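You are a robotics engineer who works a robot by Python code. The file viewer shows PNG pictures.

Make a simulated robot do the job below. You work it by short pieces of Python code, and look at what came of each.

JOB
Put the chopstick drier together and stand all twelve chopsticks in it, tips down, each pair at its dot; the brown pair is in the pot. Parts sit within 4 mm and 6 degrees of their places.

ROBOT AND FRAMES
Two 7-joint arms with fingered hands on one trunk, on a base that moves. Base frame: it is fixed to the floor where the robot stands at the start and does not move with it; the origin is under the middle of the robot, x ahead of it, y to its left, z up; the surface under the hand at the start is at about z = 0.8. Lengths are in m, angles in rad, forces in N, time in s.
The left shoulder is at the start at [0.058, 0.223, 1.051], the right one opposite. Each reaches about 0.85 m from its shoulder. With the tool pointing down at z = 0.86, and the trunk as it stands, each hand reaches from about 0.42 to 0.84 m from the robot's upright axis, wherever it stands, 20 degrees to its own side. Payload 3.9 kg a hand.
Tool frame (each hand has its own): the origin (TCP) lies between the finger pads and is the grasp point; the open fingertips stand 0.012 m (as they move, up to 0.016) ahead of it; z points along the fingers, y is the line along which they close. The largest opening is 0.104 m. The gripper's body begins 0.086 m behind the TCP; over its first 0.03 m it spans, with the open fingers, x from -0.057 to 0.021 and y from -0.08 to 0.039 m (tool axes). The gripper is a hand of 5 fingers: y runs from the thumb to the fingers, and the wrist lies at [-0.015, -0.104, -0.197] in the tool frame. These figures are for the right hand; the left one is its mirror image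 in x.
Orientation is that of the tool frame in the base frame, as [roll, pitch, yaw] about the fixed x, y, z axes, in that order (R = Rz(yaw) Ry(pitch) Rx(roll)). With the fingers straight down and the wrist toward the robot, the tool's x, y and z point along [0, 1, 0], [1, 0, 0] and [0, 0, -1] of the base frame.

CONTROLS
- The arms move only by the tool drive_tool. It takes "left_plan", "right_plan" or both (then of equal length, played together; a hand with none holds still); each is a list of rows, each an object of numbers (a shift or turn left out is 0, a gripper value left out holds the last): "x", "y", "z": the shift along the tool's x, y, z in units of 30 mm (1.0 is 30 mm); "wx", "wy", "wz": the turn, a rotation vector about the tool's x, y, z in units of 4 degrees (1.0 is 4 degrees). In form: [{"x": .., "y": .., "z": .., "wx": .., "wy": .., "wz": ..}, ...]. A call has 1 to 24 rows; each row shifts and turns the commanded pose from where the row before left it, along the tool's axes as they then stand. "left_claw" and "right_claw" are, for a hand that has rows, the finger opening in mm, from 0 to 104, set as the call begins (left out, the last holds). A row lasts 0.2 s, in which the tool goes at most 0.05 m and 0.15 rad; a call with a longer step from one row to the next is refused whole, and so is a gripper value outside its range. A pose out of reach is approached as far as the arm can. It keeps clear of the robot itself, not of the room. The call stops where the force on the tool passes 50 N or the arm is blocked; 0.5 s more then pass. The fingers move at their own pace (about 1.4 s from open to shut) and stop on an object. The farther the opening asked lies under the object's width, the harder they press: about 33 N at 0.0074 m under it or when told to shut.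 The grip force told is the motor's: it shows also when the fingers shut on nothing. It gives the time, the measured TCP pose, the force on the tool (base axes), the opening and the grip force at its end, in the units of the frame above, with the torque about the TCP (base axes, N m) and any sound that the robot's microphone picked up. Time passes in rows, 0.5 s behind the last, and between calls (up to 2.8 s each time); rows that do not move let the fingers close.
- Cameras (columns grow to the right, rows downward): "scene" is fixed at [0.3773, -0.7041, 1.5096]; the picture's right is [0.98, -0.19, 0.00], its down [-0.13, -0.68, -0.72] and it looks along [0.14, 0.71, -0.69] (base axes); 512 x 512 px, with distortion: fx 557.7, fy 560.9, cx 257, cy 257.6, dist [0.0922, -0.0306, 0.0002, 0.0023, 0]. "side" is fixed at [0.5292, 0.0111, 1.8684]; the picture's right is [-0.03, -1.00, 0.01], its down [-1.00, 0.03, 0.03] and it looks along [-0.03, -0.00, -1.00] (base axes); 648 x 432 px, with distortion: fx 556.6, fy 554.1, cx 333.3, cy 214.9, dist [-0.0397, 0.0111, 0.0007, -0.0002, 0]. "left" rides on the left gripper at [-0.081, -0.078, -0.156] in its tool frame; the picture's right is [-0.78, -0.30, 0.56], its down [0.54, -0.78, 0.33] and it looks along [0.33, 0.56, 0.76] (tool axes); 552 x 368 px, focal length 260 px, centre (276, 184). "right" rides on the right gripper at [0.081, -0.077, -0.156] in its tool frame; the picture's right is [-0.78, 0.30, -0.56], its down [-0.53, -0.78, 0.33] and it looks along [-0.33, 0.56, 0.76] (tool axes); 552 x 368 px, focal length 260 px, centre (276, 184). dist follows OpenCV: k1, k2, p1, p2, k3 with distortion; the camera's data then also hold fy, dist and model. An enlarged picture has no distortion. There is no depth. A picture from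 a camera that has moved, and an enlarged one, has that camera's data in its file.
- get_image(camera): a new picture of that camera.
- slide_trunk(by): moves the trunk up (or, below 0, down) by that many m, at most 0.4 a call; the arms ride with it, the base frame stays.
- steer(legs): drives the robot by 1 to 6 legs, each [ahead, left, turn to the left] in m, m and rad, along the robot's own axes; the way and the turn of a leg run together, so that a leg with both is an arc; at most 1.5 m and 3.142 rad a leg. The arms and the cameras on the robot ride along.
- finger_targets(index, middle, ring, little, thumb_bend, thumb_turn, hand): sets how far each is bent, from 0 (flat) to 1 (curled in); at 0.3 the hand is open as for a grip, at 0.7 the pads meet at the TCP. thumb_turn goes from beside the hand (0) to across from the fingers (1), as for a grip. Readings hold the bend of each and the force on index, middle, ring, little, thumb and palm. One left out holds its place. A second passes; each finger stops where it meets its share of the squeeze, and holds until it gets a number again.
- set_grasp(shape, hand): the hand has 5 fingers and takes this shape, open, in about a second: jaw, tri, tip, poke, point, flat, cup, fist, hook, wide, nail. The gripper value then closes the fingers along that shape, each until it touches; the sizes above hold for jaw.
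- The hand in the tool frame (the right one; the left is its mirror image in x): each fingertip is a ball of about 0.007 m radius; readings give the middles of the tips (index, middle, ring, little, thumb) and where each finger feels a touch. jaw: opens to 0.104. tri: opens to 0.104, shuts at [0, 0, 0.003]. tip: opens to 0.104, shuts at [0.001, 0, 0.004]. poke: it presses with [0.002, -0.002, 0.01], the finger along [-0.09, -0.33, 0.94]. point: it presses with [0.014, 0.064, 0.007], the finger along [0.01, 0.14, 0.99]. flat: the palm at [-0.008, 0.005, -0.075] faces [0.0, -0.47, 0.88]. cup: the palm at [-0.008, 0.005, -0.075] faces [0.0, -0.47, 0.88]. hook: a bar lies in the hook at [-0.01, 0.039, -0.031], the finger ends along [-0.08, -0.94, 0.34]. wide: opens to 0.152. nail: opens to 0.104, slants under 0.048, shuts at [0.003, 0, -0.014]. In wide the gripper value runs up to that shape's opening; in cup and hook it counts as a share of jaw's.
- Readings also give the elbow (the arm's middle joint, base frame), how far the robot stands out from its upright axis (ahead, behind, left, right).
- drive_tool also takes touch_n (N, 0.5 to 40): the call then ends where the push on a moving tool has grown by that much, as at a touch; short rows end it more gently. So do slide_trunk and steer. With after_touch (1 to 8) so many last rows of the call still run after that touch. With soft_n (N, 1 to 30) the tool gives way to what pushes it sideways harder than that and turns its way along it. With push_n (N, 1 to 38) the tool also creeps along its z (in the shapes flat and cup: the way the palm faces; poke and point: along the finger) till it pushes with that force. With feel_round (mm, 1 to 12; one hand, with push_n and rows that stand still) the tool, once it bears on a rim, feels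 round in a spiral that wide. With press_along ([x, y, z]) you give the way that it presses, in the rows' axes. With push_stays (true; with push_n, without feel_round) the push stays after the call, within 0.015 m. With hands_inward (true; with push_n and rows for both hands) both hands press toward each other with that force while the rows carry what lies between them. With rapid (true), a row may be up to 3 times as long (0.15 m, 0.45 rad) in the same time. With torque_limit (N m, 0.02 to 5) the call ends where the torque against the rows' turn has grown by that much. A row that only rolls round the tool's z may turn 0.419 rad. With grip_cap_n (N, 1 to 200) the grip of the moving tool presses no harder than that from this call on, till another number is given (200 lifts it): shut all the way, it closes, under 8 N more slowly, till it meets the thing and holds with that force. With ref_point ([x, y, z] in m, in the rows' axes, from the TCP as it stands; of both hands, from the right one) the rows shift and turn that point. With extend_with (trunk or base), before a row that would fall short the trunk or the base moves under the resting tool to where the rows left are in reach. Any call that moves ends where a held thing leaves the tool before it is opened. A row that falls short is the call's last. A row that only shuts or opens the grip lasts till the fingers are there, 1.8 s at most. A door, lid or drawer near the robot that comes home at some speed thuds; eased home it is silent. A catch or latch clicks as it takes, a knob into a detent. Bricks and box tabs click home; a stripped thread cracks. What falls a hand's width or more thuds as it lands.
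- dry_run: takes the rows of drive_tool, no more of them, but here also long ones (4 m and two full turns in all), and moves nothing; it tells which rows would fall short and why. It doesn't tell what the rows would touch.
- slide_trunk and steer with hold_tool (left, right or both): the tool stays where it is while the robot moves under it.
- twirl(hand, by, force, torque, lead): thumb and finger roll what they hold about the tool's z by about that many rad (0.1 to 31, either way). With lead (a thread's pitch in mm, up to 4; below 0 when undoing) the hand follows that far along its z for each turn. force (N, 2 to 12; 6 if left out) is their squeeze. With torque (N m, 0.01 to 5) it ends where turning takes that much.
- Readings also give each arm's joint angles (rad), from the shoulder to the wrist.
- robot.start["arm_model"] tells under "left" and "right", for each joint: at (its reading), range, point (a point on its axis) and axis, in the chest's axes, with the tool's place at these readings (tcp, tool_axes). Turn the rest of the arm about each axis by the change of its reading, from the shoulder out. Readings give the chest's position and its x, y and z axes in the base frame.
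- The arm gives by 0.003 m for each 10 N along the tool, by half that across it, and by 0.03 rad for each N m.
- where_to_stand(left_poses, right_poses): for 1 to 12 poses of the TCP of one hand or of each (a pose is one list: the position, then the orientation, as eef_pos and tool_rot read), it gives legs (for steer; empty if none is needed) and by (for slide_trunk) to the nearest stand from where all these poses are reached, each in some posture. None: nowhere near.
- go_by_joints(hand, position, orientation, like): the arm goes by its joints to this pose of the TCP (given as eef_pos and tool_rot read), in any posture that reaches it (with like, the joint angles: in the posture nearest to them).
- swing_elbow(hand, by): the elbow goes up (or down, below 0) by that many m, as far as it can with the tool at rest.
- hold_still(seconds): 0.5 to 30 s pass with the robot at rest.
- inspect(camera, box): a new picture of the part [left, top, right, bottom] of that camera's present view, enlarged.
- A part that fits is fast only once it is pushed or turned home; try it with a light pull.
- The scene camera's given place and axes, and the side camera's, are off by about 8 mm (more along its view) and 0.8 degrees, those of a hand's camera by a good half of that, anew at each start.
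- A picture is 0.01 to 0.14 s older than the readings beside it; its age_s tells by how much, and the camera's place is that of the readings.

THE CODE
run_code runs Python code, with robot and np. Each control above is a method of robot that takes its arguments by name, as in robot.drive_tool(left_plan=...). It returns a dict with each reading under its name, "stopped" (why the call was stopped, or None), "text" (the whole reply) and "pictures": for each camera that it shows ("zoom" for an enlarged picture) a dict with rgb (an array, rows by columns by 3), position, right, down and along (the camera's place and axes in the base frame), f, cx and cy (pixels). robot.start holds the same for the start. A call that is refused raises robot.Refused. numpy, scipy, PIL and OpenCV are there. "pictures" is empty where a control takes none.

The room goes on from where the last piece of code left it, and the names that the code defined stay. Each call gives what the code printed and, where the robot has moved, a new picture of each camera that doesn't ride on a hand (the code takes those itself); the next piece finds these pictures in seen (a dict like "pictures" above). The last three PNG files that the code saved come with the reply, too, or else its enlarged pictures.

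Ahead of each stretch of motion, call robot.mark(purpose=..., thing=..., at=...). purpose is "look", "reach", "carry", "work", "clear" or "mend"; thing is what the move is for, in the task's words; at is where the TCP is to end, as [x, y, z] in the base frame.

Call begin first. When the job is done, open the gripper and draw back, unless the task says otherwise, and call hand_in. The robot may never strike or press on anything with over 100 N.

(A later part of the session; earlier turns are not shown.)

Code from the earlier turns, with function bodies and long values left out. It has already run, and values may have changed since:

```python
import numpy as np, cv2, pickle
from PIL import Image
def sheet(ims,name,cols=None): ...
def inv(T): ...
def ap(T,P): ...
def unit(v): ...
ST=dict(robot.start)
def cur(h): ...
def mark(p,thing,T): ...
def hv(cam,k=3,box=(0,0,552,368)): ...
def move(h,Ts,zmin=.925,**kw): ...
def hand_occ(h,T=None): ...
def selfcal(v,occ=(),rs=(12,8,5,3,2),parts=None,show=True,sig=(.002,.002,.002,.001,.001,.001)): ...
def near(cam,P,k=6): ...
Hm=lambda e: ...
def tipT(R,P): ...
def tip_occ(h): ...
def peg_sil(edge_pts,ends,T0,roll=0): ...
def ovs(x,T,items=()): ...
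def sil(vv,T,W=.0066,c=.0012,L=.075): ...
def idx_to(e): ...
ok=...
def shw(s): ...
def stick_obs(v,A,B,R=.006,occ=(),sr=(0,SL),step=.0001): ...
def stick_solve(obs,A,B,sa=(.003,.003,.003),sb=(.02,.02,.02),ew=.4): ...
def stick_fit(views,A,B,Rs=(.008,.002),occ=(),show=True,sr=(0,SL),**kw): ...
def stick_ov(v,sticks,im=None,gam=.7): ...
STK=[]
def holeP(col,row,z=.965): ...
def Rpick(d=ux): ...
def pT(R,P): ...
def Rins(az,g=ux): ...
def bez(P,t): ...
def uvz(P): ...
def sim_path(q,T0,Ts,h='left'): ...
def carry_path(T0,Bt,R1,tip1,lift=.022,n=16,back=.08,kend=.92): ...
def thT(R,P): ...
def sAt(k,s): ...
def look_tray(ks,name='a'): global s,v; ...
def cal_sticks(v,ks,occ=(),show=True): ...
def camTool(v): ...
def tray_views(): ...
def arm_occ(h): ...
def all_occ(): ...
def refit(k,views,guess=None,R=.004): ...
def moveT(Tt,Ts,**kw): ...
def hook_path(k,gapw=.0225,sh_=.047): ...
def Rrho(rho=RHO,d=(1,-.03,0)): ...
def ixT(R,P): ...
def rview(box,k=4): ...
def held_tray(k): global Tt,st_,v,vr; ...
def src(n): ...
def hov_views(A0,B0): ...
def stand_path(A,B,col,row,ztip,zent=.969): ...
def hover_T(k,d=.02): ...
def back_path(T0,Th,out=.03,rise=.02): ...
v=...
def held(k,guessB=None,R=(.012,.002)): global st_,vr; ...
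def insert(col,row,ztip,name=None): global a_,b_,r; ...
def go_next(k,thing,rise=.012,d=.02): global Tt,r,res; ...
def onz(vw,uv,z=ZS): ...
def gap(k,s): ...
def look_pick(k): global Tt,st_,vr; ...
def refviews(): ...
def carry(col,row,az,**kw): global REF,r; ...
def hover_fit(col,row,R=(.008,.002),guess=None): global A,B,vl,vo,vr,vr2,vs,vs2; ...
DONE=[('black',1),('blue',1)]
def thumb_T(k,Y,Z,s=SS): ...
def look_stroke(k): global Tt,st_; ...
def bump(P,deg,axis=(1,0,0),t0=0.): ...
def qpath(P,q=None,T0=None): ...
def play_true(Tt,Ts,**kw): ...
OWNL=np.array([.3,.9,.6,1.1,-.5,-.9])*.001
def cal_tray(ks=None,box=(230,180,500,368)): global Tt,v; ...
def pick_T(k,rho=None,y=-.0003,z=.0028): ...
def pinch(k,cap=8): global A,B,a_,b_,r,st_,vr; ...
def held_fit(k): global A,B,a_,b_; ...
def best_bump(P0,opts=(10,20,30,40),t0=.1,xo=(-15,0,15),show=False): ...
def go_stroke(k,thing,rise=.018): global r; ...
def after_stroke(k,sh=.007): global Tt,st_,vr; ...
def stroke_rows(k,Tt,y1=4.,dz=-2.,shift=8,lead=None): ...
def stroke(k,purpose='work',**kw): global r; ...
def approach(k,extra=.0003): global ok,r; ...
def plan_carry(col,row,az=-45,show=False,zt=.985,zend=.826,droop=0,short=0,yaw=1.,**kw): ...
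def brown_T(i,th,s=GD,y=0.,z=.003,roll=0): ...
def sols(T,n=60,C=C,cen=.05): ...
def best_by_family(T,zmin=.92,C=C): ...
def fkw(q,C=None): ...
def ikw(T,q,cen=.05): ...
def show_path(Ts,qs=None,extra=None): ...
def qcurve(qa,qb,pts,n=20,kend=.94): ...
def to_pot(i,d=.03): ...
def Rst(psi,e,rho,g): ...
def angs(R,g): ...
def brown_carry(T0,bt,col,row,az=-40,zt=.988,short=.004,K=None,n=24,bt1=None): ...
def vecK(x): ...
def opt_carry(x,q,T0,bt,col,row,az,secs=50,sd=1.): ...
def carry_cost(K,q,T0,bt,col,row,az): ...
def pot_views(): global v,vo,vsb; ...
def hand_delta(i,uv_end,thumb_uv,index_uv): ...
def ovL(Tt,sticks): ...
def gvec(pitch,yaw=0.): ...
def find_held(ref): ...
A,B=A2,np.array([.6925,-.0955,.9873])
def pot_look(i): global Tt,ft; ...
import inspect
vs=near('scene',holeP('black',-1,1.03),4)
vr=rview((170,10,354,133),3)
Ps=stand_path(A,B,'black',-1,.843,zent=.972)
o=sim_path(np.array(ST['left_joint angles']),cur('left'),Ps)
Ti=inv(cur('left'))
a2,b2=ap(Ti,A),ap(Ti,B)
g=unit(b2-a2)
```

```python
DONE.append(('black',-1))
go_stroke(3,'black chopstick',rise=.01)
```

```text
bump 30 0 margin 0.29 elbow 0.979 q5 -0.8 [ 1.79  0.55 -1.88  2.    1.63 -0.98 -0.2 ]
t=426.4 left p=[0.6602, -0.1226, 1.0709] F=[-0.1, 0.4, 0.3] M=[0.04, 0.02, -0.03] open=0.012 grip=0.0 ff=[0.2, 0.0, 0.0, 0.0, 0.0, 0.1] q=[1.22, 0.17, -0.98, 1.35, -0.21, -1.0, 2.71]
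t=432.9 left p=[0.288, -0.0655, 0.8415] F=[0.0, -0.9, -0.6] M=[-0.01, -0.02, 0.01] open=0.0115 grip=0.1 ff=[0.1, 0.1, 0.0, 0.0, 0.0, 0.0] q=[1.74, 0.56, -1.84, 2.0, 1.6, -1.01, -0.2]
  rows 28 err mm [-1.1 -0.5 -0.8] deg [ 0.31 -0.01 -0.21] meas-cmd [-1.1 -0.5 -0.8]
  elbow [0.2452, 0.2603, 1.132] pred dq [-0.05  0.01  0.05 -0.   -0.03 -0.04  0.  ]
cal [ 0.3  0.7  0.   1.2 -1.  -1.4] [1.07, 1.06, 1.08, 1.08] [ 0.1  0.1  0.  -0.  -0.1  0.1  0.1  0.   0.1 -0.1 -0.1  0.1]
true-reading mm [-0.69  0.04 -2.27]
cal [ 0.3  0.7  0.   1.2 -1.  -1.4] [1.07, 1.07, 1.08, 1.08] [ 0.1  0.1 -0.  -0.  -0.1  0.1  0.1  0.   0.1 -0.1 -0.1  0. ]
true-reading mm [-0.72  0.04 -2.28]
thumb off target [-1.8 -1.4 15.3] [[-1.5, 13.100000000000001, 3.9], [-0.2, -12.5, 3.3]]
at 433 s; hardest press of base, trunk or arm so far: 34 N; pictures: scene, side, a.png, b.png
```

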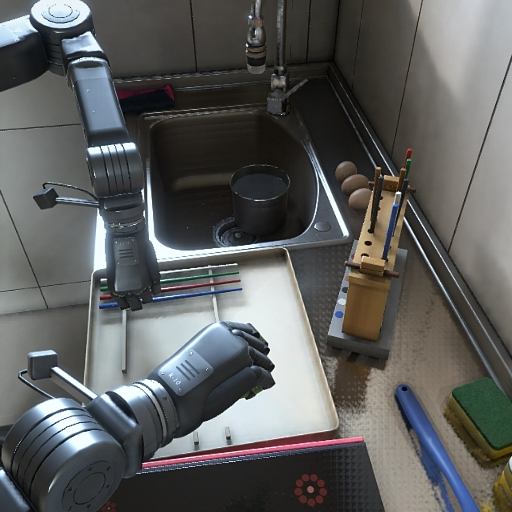

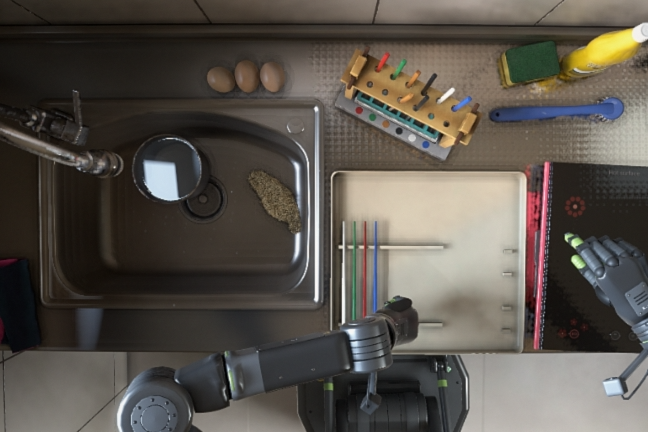

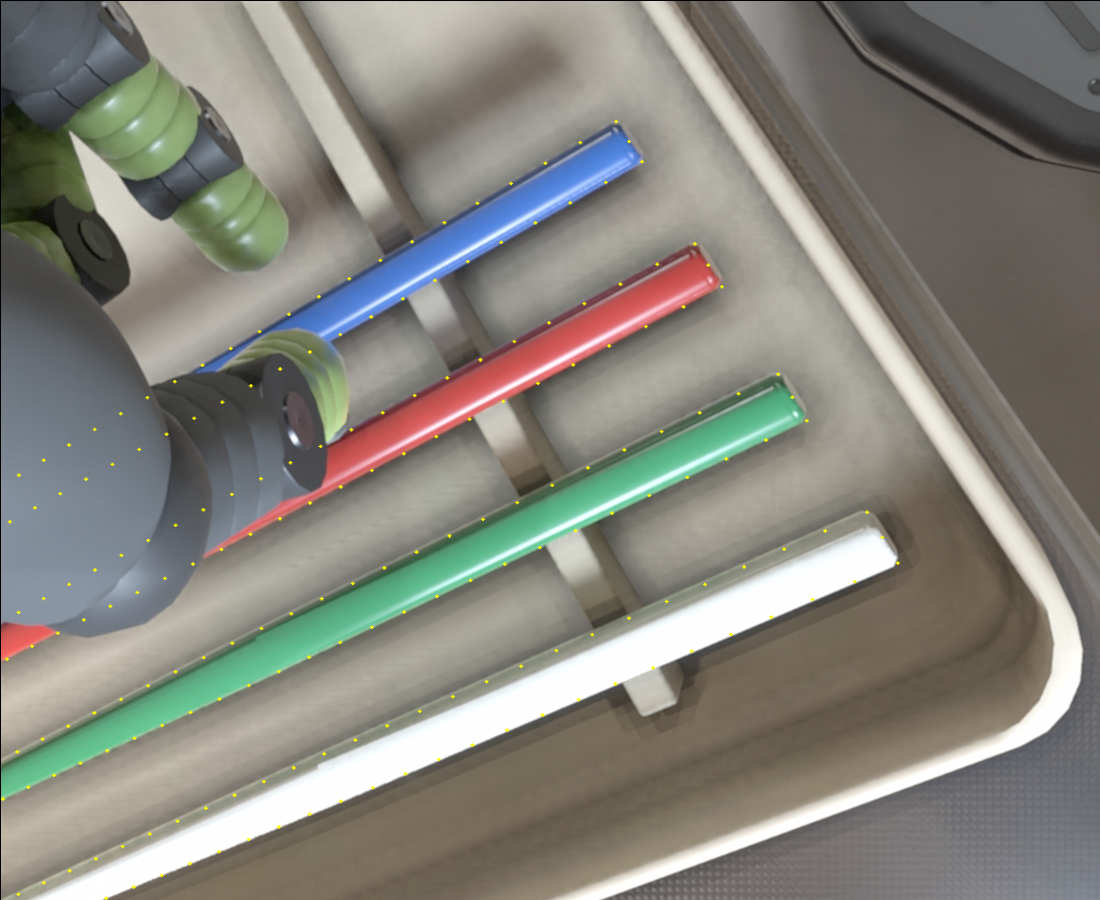

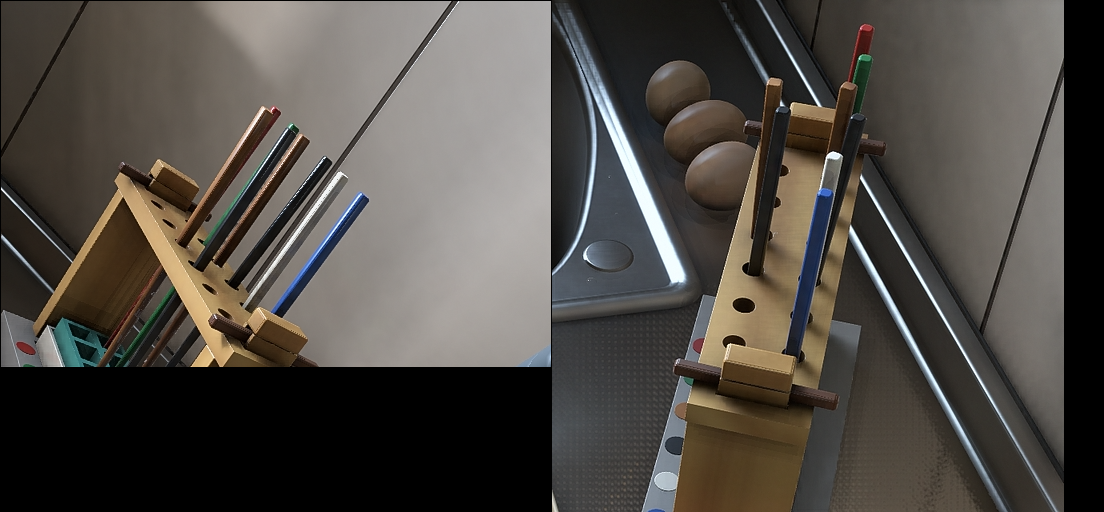

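```python
stroke(3,y1=3.,dz=-1.8,shift=10)
```

```text
t=436.4 left p=[0.2468, -0.0739, 0.8356] F=[0.1, -0.1, -0.1] M=[0.02, -0.04, 0.03] open=0.0119 grip=0.1 ff=[0.1, 0.0, 0.0, 0.0, 0.0, 0.0] q=[1.73, 0.55, -1.86, 2.13, 1.49, -1.0, -0.02]
cal [-0.2 -0.2 -0.1 -0.6 -0.5 -1.3] [0.98, 1.05, 1.07] [ 0.1  0.1  0.3  0.2 -0.  -0.6 -0.3 -0.3 -0.1]
true-reading mm [-0.44  0.23  0.67]
cal [-0.2 -0.2 -0.1 -0.6 -0.5 -1.3] [0.98, 1.04, 1.08] [ 0.1  0.1  0.3  0.2 -0.  -0.6 -0.3 -0.3 -0.1]
true-reading mm [-0.44  0.23  0.67]
stick A [ 0.2336 -0.0702  0.8169] B [ 0.4736 -0.064   0.8173] [('side', 1.04, 'B', (48, 237)), ('right', 1.05, 'B', (194, 237)), ('left', 1.08, 'A', (2, 20))] res [-0.1  0.1  0.  -0.2 -0.1  0.1  0.2  0.2 -0.2  0.1]
moved mm [ -0.6 -12.1  -0.1] [-0.6  1.2  0.4] gap 24.8 stick in tool [-0.8  2.5 19.5]
end err [0.6 0.6 2.4]
at 436 s; hardest press of base, trunk or arm so far: 34 N; pictures: scene, side, a.png
```

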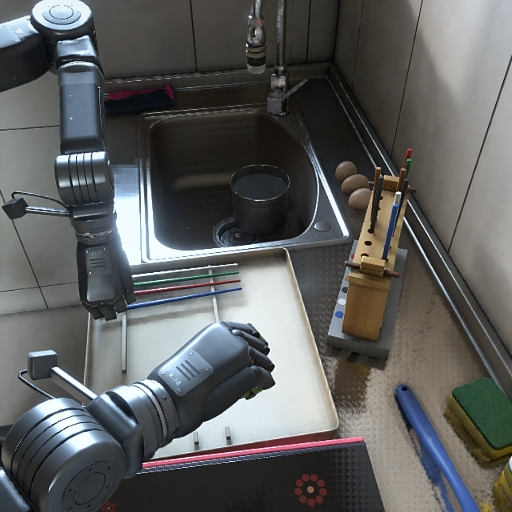

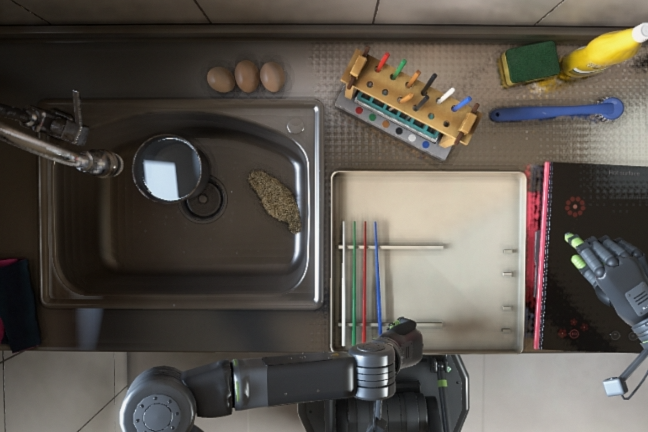

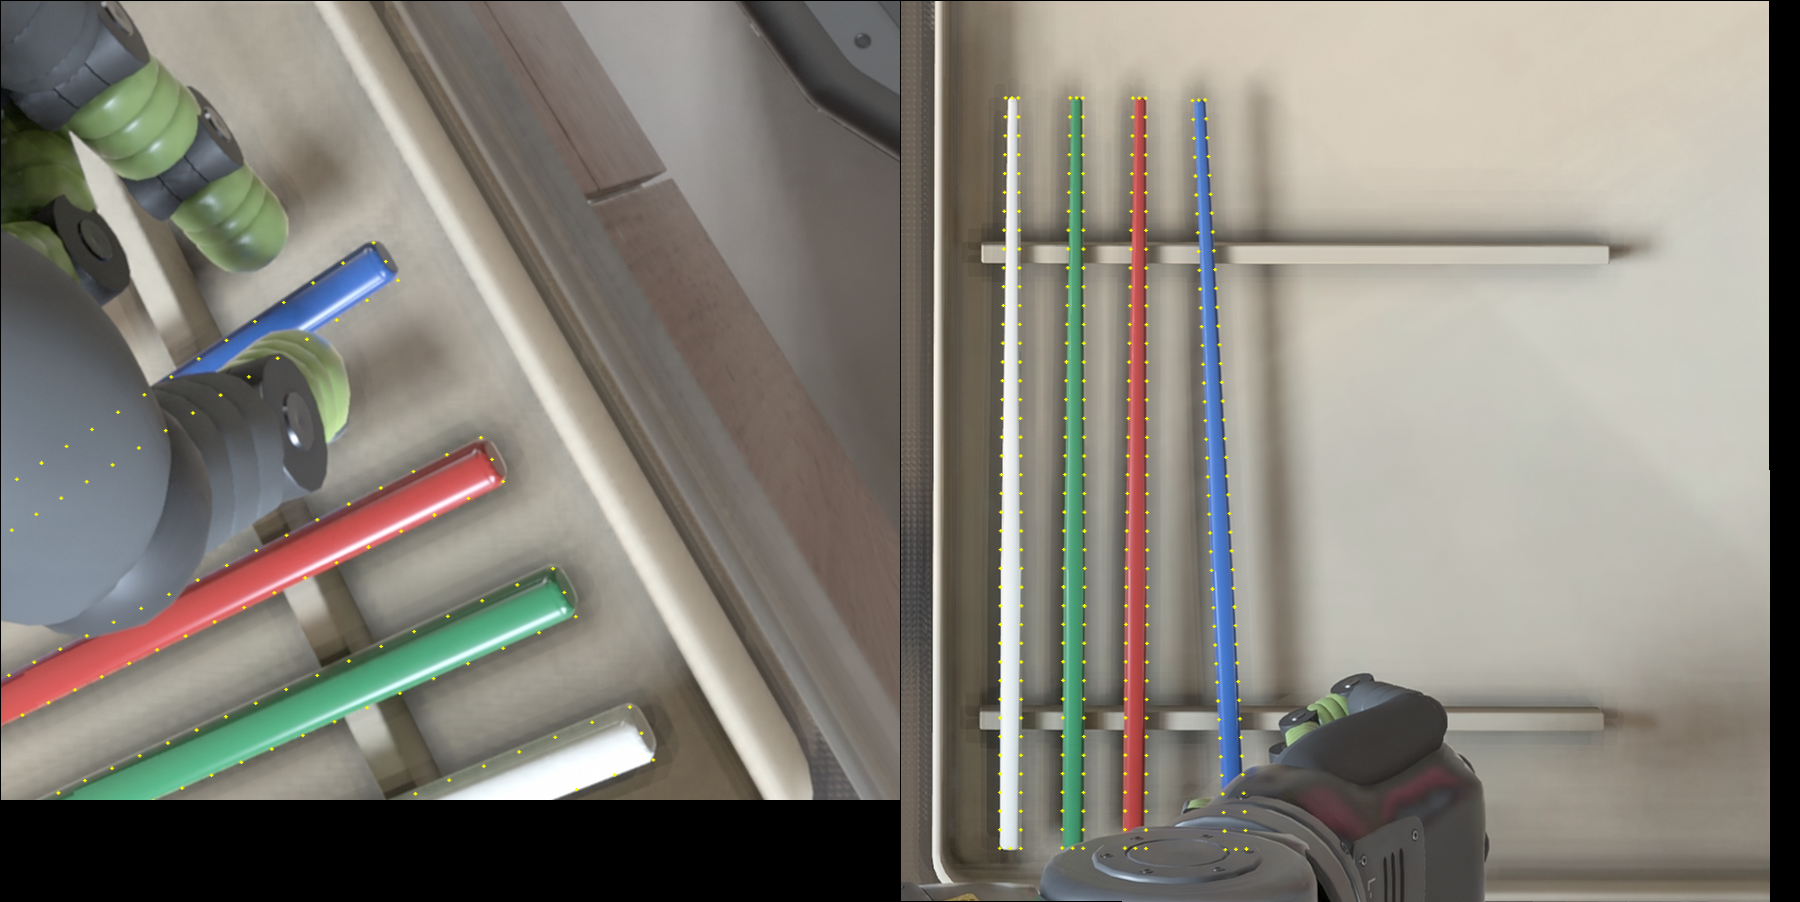

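```python
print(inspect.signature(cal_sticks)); print(OWNL, v.own)
import dis
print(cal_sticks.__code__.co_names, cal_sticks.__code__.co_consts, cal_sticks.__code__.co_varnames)
v=hv('left',5,(230,180,500,368)); 
for st in [np.array([0.3,0.7,0,1.2,-1,-1.4])*1e-3, np.zeros(6), np.array([0.3,0.7,0,2.,-1,-2.4])*1e-3]:
    v.own=OWNL+st
    for it in range(4): cal_sticks(v,[0,1,2],[tip_occ('left'),hand_occ('left')],show=it==3)
    print(((camTool(v)[:3,3]-cur('left')[:3,3])*1000).round(2))
Image.fromarray(stick_ov(v,[STK[j] for j in range(4)])[:900,:1100]).save('a.png')
```

```text
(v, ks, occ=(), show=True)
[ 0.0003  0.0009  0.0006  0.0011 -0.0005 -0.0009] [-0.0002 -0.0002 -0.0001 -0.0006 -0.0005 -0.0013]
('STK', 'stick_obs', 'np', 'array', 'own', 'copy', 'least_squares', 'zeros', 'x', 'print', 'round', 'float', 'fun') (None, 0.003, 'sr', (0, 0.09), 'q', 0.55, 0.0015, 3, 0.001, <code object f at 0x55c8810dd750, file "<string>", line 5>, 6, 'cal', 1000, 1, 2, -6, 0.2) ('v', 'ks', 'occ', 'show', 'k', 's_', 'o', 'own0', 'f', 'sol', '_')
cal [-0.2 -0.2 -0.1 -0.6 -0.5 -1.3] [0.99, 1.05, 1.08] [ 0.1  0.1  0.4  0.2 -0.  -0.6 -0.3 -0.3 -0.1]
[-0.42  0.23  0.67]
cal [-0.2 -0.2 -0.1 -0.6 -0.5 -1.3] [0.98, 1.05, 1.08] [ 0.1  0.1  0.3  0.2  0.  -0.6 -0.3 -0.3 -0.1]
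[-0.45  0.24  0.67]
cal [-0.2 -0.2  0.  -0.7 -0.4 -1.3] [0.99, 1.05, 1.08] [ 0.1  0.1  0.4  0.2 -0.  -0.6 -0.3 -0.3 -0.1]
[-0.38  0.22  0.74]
at 436 s; hardest press of base, trunk or arm so far: 34 N; pictures: a.png
```

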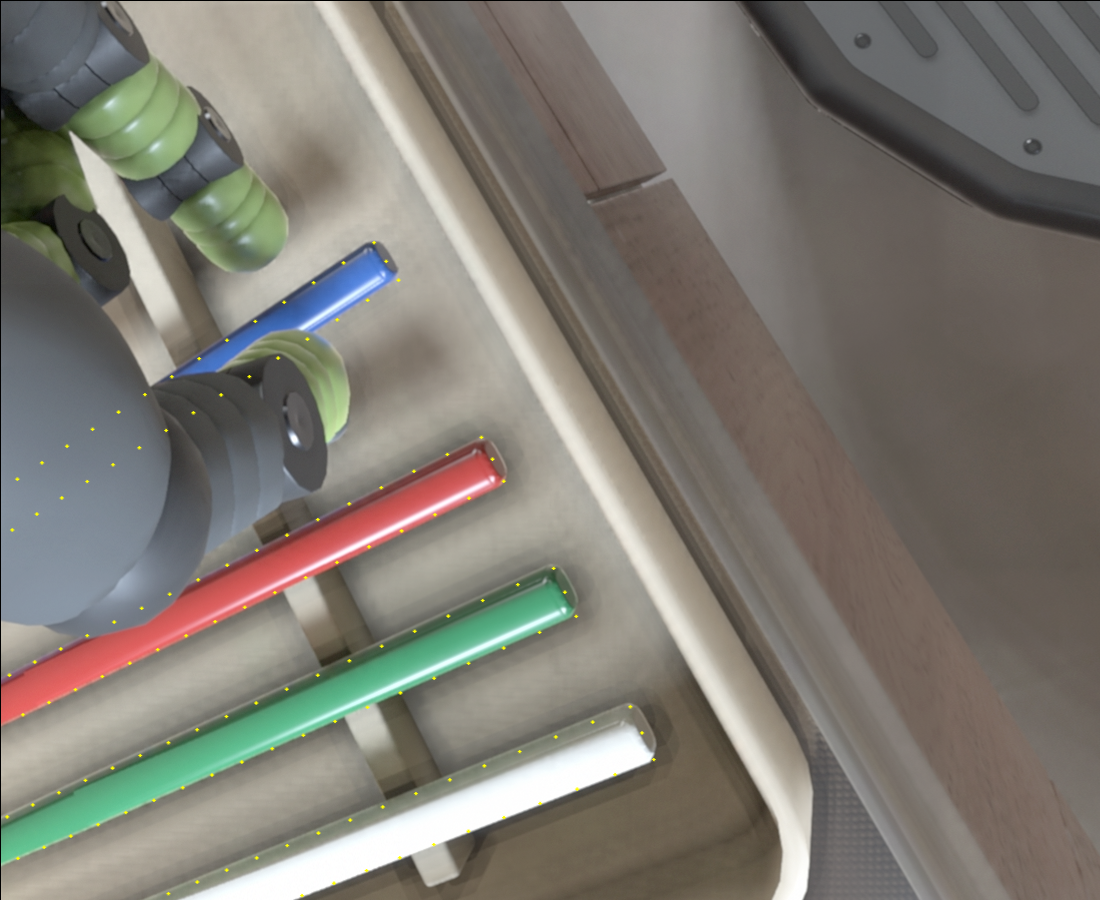

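```python
v.own=np.array([0.3,0.7,0,1.2,-1,-1.4])*1e-3
print(((camTool(v)[:3,3]-cur('left')[:3,3])*1000).round(2))
Image.fromarray(stick_ov(v,[STK[j] for j in range(4)])[:900,:1100]).save('a.png')
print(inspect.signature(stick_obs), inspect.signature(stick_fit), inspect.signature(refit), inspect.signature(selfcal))
dis.dis(cal_sticks)
```

```text
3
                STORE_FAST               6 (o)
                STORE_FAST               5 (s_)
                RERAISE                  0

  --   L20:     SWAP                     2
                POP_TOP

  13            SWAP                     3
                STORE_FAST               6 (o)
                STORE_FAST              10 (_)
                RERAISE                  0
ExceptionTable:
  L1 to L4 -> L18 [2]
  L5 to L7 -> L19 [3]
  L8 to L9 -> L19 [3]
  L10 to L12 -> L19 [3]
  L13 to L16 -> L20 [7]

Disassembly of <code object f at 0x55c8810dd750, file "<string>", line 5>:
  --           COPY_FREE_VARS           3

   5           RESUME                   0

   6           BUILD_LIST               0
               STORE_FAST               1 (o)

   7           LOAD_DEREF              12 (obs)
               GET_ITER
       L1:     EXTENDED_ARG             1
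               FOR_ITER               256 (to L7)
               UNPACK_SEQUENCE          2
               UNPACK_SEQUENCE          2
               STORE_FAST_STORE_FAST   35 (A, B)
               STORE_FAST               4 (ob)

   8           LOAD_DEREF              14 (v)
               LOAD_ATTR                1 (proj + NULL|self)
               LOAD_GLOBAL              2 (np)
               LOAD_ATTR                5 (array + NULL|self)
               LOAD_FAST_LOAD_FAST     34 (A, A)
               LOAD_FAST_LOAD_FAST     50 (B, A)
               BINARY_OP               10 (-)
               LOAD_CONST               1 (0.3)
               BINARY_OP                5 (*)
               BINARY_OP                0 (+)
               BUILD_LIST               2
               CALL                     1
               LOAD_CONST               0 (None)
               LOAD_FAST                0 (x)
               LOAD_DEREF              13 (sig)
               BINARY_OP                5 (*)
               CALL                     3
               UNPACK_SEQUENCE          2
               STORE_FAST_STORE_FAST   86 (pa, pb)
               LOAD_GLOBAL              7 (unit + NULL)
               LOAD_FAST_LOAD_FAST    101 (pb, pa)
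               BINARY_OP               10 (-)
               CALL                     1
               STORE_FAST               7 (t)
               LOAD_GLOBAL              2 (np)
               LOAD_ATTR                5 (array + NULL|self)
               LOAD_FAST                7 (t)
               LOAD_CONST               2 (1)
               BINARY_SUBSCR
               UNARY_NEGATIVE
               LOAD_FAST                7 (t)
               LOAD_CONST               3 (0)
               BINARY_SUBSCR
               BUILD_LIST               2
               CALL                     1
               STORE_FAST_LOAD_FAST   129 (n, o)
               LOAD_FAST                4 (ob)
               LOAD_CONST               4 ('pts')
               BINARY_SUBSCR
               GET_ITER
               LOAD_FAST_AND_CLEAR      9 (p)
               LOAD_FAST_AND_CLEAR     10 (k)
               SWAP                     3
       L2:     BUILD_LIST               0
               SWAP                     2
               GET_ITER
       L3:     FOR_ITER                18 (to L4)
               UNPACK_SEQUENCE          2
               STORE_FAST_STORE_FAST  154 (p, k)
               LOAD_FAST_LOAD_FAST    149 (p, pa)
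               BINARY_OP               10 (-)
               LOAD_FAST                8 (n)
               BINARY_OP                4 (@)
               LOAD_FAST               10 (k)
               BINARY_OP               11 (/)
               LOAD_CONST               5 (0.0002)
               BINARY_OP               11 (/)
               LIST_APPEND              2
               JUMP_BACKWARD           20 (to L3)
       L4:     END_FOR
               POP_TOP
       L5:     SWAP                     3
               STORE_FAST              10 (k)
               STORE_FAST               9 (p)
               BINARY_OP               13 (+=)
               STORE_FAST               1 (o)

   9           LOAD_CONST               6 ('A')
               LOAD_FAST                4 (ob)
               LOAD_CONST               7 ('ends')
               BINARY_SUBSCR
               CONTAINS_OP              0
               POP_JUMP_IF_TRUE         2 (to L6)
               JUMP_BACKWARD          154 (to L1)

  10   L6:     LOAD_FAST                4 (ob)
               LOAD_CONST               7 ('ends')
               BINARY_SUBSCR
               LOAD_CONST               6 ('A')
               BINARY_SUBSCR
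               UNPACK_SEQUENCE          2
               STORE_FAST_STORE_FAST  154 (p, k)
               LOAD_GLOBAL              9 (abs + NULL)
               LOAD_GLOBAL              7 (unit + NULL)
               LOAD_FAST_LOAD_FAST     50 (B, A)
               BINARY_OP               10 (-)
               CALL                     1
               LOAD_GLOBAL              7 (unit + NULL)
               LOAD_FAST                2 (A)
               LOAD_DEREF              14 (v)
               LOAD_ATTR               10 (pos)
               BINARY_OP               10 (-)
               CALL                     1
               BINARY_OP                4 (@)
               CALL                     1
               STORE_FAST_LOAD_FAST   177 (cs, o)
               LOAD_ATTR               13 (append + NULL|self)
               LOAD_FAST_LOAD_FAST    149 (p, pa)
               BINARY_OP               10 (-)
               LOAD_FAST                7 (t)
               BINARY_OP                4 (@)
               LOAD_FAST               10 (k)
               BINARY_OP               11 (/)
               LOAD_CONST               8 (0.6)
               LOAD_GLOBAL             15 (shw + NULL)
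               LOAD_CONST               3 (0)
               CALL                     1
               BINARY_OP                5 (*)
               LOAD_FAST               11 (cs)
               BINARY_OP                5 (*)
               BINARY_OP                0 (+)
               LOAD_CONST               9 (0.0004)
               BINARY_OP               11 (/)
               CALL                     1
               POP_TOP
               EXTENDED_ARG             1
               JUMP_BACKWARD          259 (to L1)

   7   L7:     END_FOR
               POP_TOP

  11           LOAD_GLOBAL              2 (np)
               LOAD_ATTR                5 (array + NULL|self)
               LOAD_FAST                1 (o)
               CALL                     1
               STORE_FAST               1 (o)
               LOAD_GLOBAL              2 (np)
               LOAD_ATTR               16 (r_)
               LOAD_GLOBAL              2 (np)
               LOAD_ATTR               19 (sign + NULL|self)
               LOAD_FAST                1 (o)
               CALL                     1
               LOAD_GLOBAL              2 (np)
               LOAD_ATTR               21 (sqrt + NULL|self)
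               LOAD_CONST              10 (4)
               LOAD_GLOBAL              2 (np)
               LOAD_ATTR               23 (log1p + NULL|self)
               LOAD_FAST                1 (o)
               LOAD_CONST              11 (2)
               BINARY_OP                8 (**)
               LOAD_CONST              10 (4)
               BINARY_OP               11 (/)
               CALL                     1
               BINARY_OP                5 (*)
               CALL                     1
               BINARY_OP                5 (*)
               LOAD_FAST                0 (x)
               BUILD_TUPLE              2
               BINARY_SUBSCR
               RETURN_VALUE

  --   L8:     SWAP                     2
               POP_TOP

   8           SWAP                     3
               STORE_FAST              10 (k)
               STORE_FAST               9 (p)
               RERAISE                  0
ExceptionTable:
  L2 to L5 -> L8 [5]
at 436 s; hardest press of base, trunk or arm so far: 34 N; pictures: a.png
```

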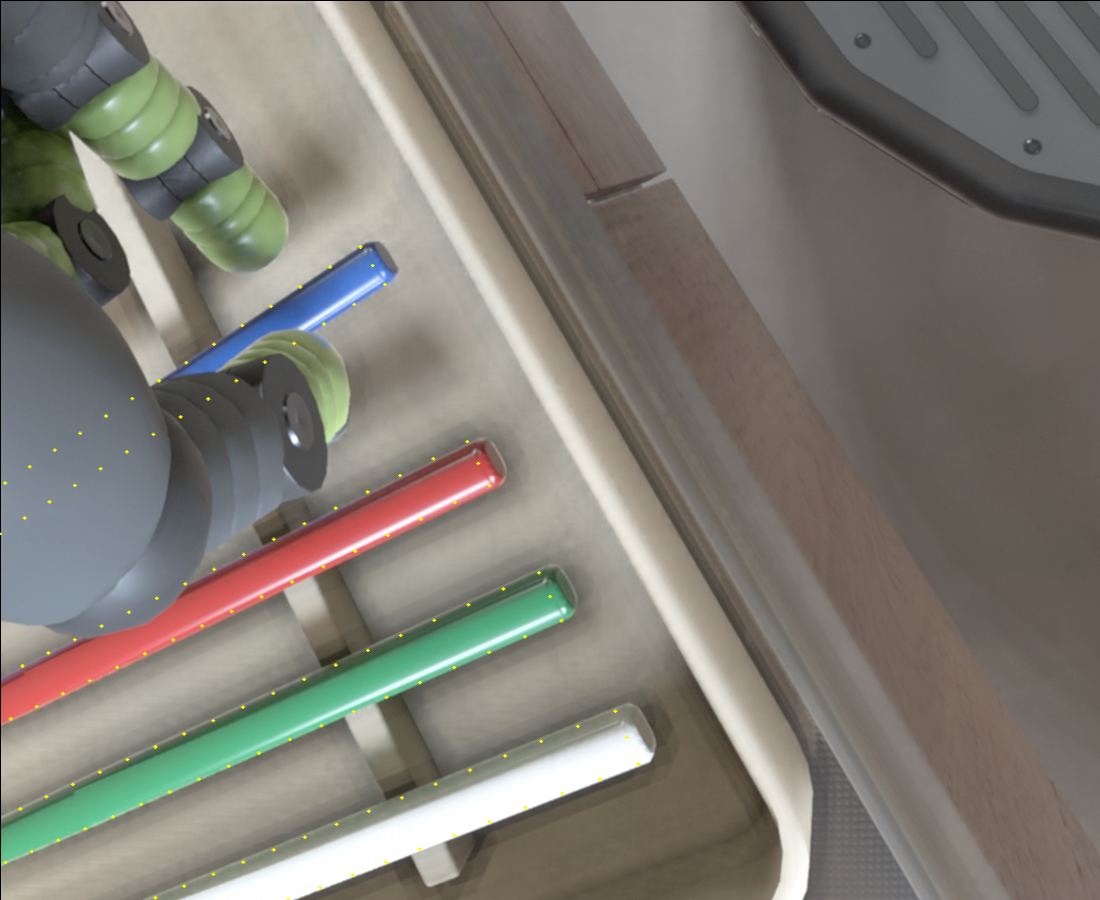

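```python
for own in [np.array([0.3,0.7,0,1.2,-1,-1.4])*1e-3, OWNL, np.array([-0.2,-0.2,-0.1,-0.6,-0.5,-1.3])*1e-3]:
    v.own=own.copy(); print(((camTool(v)[:3,3]-cur('left')[:3,3])*1000).round(2), v.pos)
for i in range(6):
    v.own=OWNL.copy(); p0=camTool(v)[:3,3]; q0=v.proj(np.array([STK[1][0]])); v.own[i]+=.001; print(i,((camTool(v)[:3,3]-p0)*1000).round(2), (v.proj(np.array([STK[1][0]]))-q0).round(1))
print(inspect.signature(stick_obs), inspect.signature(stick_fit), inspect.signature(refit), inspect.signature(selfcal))
print([ (np.round(a,4).tolist(),np.round(b,4).tolist()) for a,b in [STK[j] for j in range(4)]])
print(type(v), [k for k in dir(v) if not k.startswith('__')])
```

```text
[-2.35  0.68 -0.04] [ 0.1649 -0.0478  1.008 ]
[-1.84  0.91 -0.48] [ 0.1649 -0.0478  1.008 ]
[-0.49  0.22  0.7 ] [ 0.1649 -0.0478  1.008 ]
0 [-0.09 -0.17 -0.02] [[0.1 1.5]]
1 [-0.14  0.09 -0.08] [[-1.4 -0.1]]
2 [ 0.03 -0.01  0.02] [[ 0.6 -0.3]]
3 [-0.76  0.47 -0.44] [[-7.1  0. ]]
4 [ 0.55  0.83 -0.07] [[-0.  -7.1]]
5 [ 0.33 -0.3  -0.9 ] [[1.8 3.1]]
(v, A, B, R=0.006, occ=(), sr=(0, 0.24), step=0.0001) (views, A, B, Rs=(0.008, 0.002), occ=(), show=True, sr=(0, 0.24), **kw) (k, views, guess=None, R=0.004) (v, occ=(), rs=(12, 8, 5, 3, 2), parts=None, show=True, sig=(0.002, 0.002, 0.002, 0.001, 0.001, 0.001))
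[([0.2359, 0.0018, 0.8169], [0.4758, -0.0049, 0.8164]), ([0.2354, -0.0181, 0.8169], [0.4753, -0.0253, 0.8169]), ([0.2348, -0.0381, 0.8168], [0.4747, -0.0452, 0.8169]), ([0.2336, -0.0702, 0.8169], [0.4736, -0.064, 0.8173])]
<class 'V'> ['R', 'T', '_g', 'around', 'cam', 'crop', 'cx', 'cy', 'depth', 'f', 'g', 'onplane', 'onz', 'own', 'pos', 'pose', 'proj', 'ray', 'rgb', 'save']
at 436 s; hardest press of base, trunk or arm so far: 34 N; pictures: none, as the robot has not moved
```

```python
v.own=(np.array([-0.2,-0.2,-0.1,-0.6,-0.5,-1.3])*.7+np.array([0.3,0.7,0,1.2,-1,-1.4])*.3)*1e-3; Tt=camTool(v)
approach(3)
if ok: 
    pinch(3,8)
    plan_carry('blue',-1,-38,True,zend=.83,droop=4.,short=.005,lift=.03,zt=.987,yaw=1.)
```

```text
t=438.0 left p=[0.2486, -0.0716, 0.8201] F=[-0.6, 0.2, 1.0] M=[-0.01, 0.01, 0.01] open=0.0123 grip=0.1 ff=[1.6, 0.0, 0.0, 0.0, 0.0, 0.0] q=[1.7, 0.56, -1.88, 2.13, 1.42, -0.97, 0.04]
  rows 6 err mm [ 1.9 -0.3  1.4] deg [-0.4  -0.2   0.07] meas-cmd [1. 0. 0.]
  elbow [0.2437, 0.2631, 1.1202] pred dq [-0.    0.    0.01 -0.   -0.    0.   -0.  ]
cal [ 0.1 -0.1  0.1 -0.5 -1.2 -0.9] [0.9, 1.04, 1.08, 1.02] [ 0.2  0.2  0.6  0.1 -0.1 -0.2 -0.5 -0.5 -0.2 -0.1  0.2  0.4]
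true-reading mm [-0.73 -0.17 -2.21]
stick in tool [-2.2 -1.5  1.5] [0.0002, 0.0118, 0.0038] [[-0.0031, 0.0141, 0.0127], None, None, None, None]
t=439.4 left p=[0.2467, -0.0704, 0.8195] F=[0.6, -0.2, -0.3] M=[0.0, -0.02, -0.02] open=0.0045 grip=7.6 ff=[6.5, 0.0, 0.0, 0.1, 6.6, 0.0] q=[1.7, 0.56, -1.88, 2.13, 1.42, -0.97, 0.04]
[-0.0013, 0.0076, 0.004] [0.0002, -0.0084, 0.0026] [[-0.0001, 0.0028, 0.0032], None, None, None, [-0.0007, -0.0038, 0.0032]]
cal [-0.1 -0.8  0.2 -2.1 -0.7 -1. ] [0.9, 1.02, 0.98] [ 0.1  0.1  0.7  0.1 -0.1 -0.1 -0.2 -0.4 -0.1]
true-reading mm [ 2.63 -1.   -1.36]
stick A [ 0.2338 -0.0704  0.8193] B [ 0.4736 -0.0745  0.8222] [('side', 1.05, 'B', (53, 237)), ('right', 1.03, 'B', (189, 237)), ('left', 0.97, 'A', (2, 9))] res [-0.   0.  -0.1  0.1 -0.1 -0.1 -0.   0.   0.6 -0.1]
in hand: top [-15.5  -1.6  -0.8] tip [224.2   7.1  -5.7] at x=0 [ 0.  -1.1 -1.1] yaw/pitch deg [ 2.1 -1.2]
az -38 margin 0.17 elbow 0.992 err 0.0004 q5 -0.57 [ 1.24  0.11 -1.15  1.33 -0.32 -1.08  2.83]
[ 0.386 -0.123  1.063] [0.514 0.015 0.941] [[-0.036 -0.213  0.941]]
[ 0.42  -0.133  1.095] [0.525 0.003 0.952] [[-0.031 -0.197  0.952]]
[ 0.454 -0.144  1.125] [ 0.538 -0.015  0.961] [[-0.021 -0.178  0.961]]
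[ 0.488 -0.154  1.151] [ 0.551 -0.038  0.969] [[-0.007 -0.155  0.969]]
[ 0.521 -0.163  1.173] [ 0.564 -0.065  0.976] [[ 0.01  -0.131  0.976]]
[ 0.551 -0.17   1.191] [ 0.578 -0.094  0.982] [[ 0.029 -0.104  0.982]]
[ 0.579 -0.173  1.204] [ 0.592 -0.123  0.986] [[ 0.048 -0.079  0.986]]
[ 0.602 -0.169  1.211] [ 0.606 -0.148  0.988] [[ 0.063 -0.055  0.988]]
[ 0.621 -0.163  1.213] [ 0.619 -0.163  0.988] [[ 0.07  -0.035  0.988]]
[ 0.634 -0.17   1.211] [ 0.633 -0.171  0.987] [[ 0.07  -0.02   0.987]]
at 439 s; hardest press of base, trunk or arm so far: 34 N; pictures: scene, side, a.png, b.png, c.png
```

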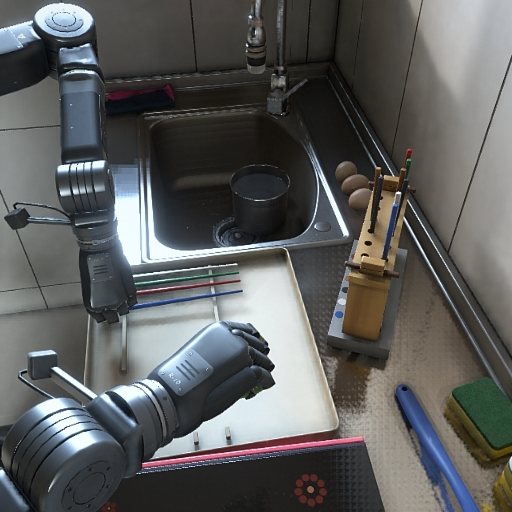

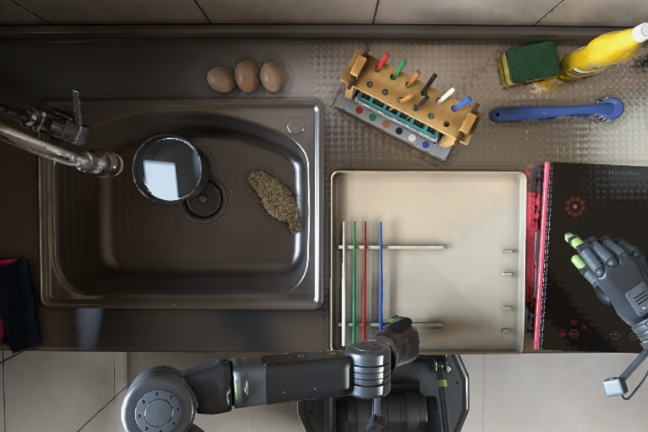

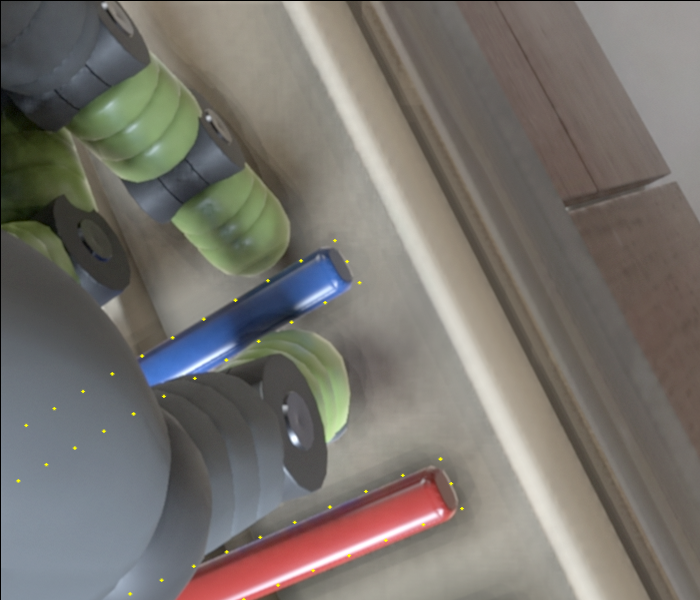

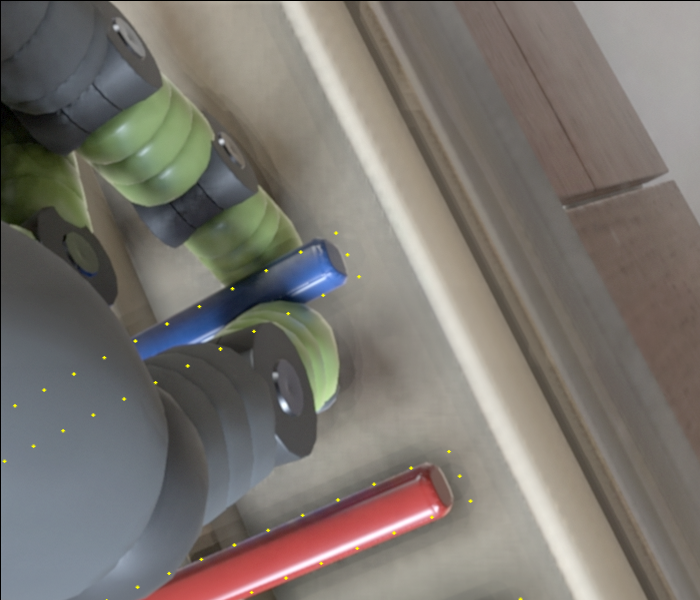

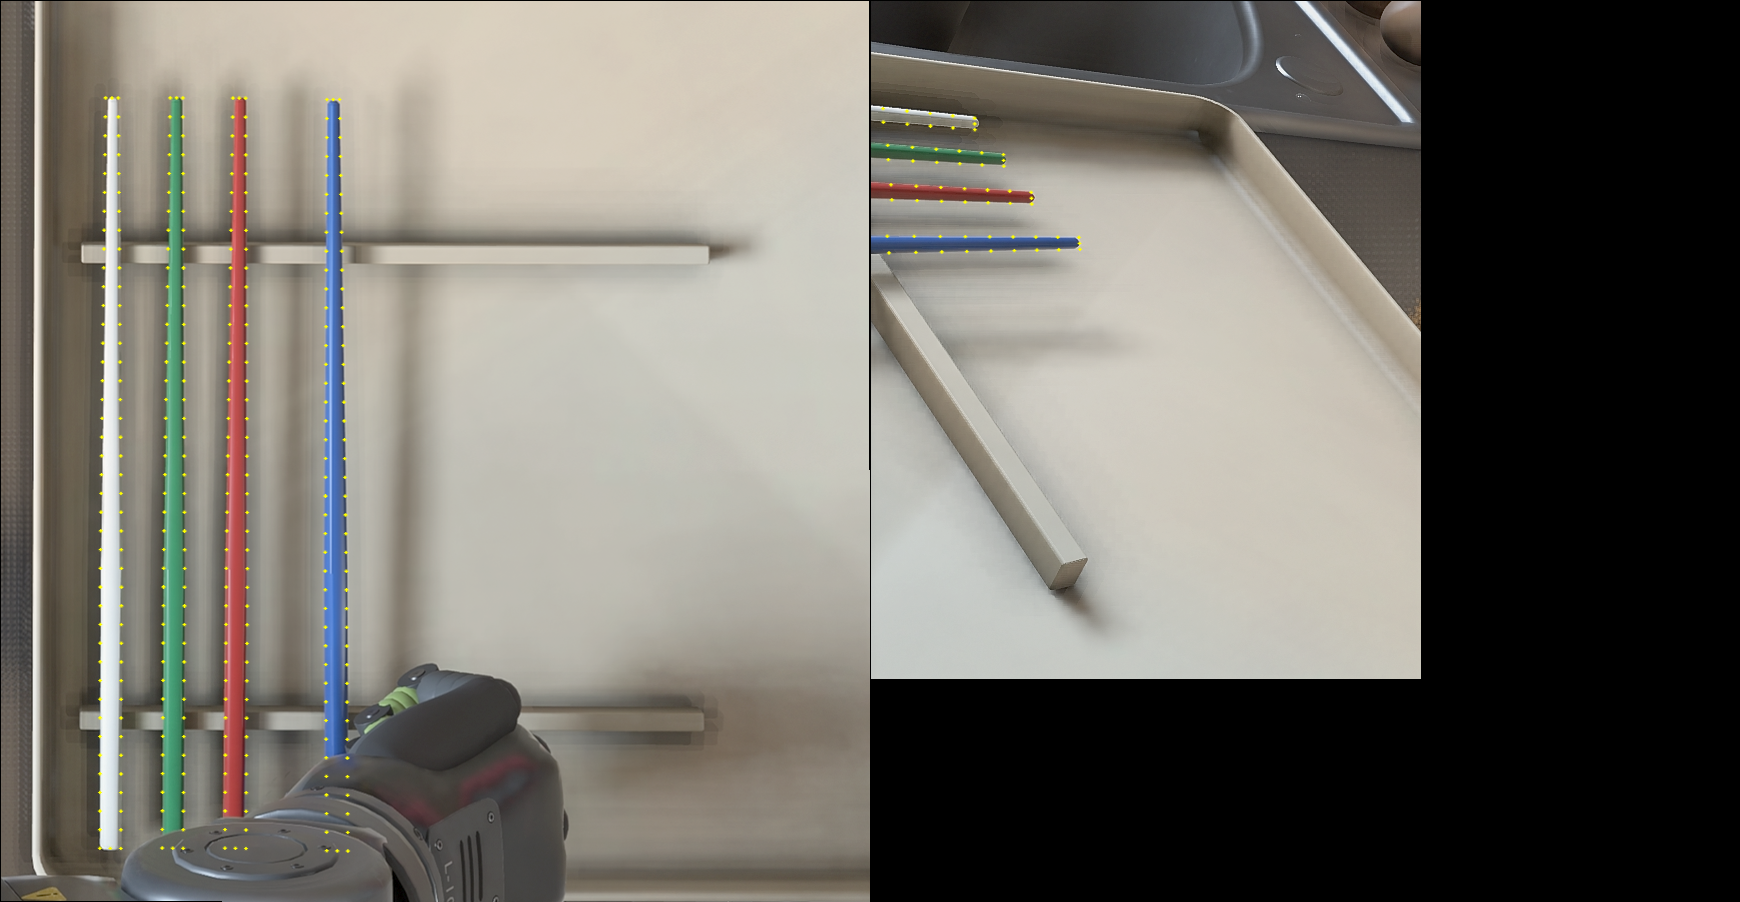

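```python
for az in (-34,-38,-42,-46):
    P,_,_=plan_carry('blue',-1,az,False,zend=.828,droop=4.,short=.008,lift=.03,zt=.987,yaw=2.)
```

```text
az -34 margin 0.13 elbow 0.994 err 0.0004 q5 -0.6 [ 1.25  0.07 -1.16  1.3  -0.34 -1.17  2.87]
az -38 margin 0.15 elbow 0.994 err 0.0004 q5 -0.57 [ 1.24  0.11 -1.16  1.32 -0.3  -1.09  2.85]
az -42 margin 0.17 elbow 0.993 err 0.0004 q5 -0.55 [ 1.24  0.15 -1.15  1.35 -0.27 -1.    2.83]
az -46 margin 0.2 elbow 0.993 err 0.0004 q5 -0.52 [ 1.24  0.18 -1.14  1.36 -0.23 -0.92  2.8 ]
at 439 s; hardest press of base, trunk or arm so far: 34 N; pictures: none, as the robot has not moved
```

```python
carry('blue',-1,-44,zend=.83,droop=4.,short=.008,lift=.03,zt=.987,yaw=1.5)
```

```text
az -44 margin 0.2 elbow 0.993 err 0.0004 q5 -0.54 [ 1.24  0.16 -1.14  1.35 -0.25 -0.96  2.81]
t=445.6 left p=[0.6316, -0.1712, 1.2094] F=[0.3, -0.4, -1.2] M=[0.01, 0.0, 0.01] open=0.0053 grip=7.5 ff=[6.8, 0.0, 0.1, 0.0, 7.0, 0.0] q=[1.52, 0.15, -1.05, 1.37, 0.07, -1.09, 2.58]
  rows 25 err mm [-0.  -2.  -1.9] deg [ 0.12  0.08 -0.42] meas-cmd [-0.  -2.  -1.9]
  elbow [0.2786, 0.1316, 1.0783] pred dq [ 0.02  0.   -0.01 -0.    0.01  0.01  0.01]
found pitch,yaw [56.   2.8  2.4]
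stick A [ 0.6332 -0.1708  1.2221] B [ 0.6302 -0.1712  0.9821] [('scene', 1.06, 'B', (143, 237)), ('scene', 0.97, '', (33, 209)), ('right', 1.11, 'B', (186, 237)), ('right', 0.92, '', (21, 230))] res [ 0.  -0.1 -0.2 -0.1  0.1 -0.1  0.1  0.3  0.1 -0.1  0. ]
stick A [ 0.6331 -0.1711  1.2221] B [ 0.6301 -0.1712  0.9821] [('scene', 1.06, 'B', (143, 237)), ('scene', 0.97, '', (33, 209)), ('right', 1.11, 'B', (186, 237)), ('right', 0.92, '', (21, 230)), ('side', 1.02, 'A', (2, 117))] res [-0.  -0.1 -0.2 -0.1  0.1 -0.1  0.   0.3  0.2 -0.  -0.  -0.1 -0.3  0. ]
tip uvz [[ 71.9 -21.7 982.1]] [[ 71.9 -21.7 982.1]] top [[  70.3  -19.2 1222.1]] hole [[ 70.2 -14.7 965. ]] rcal [0.4 0.3 0.1 0.1 0.3 0.7]
in hand [-12.8   0.8   0.3] [227.    4.7  10.7] [0.9 2.5]
at 446 s; hardest press of base, trunk or arm so far: 34 N; pictures: scene, side, a.png
```

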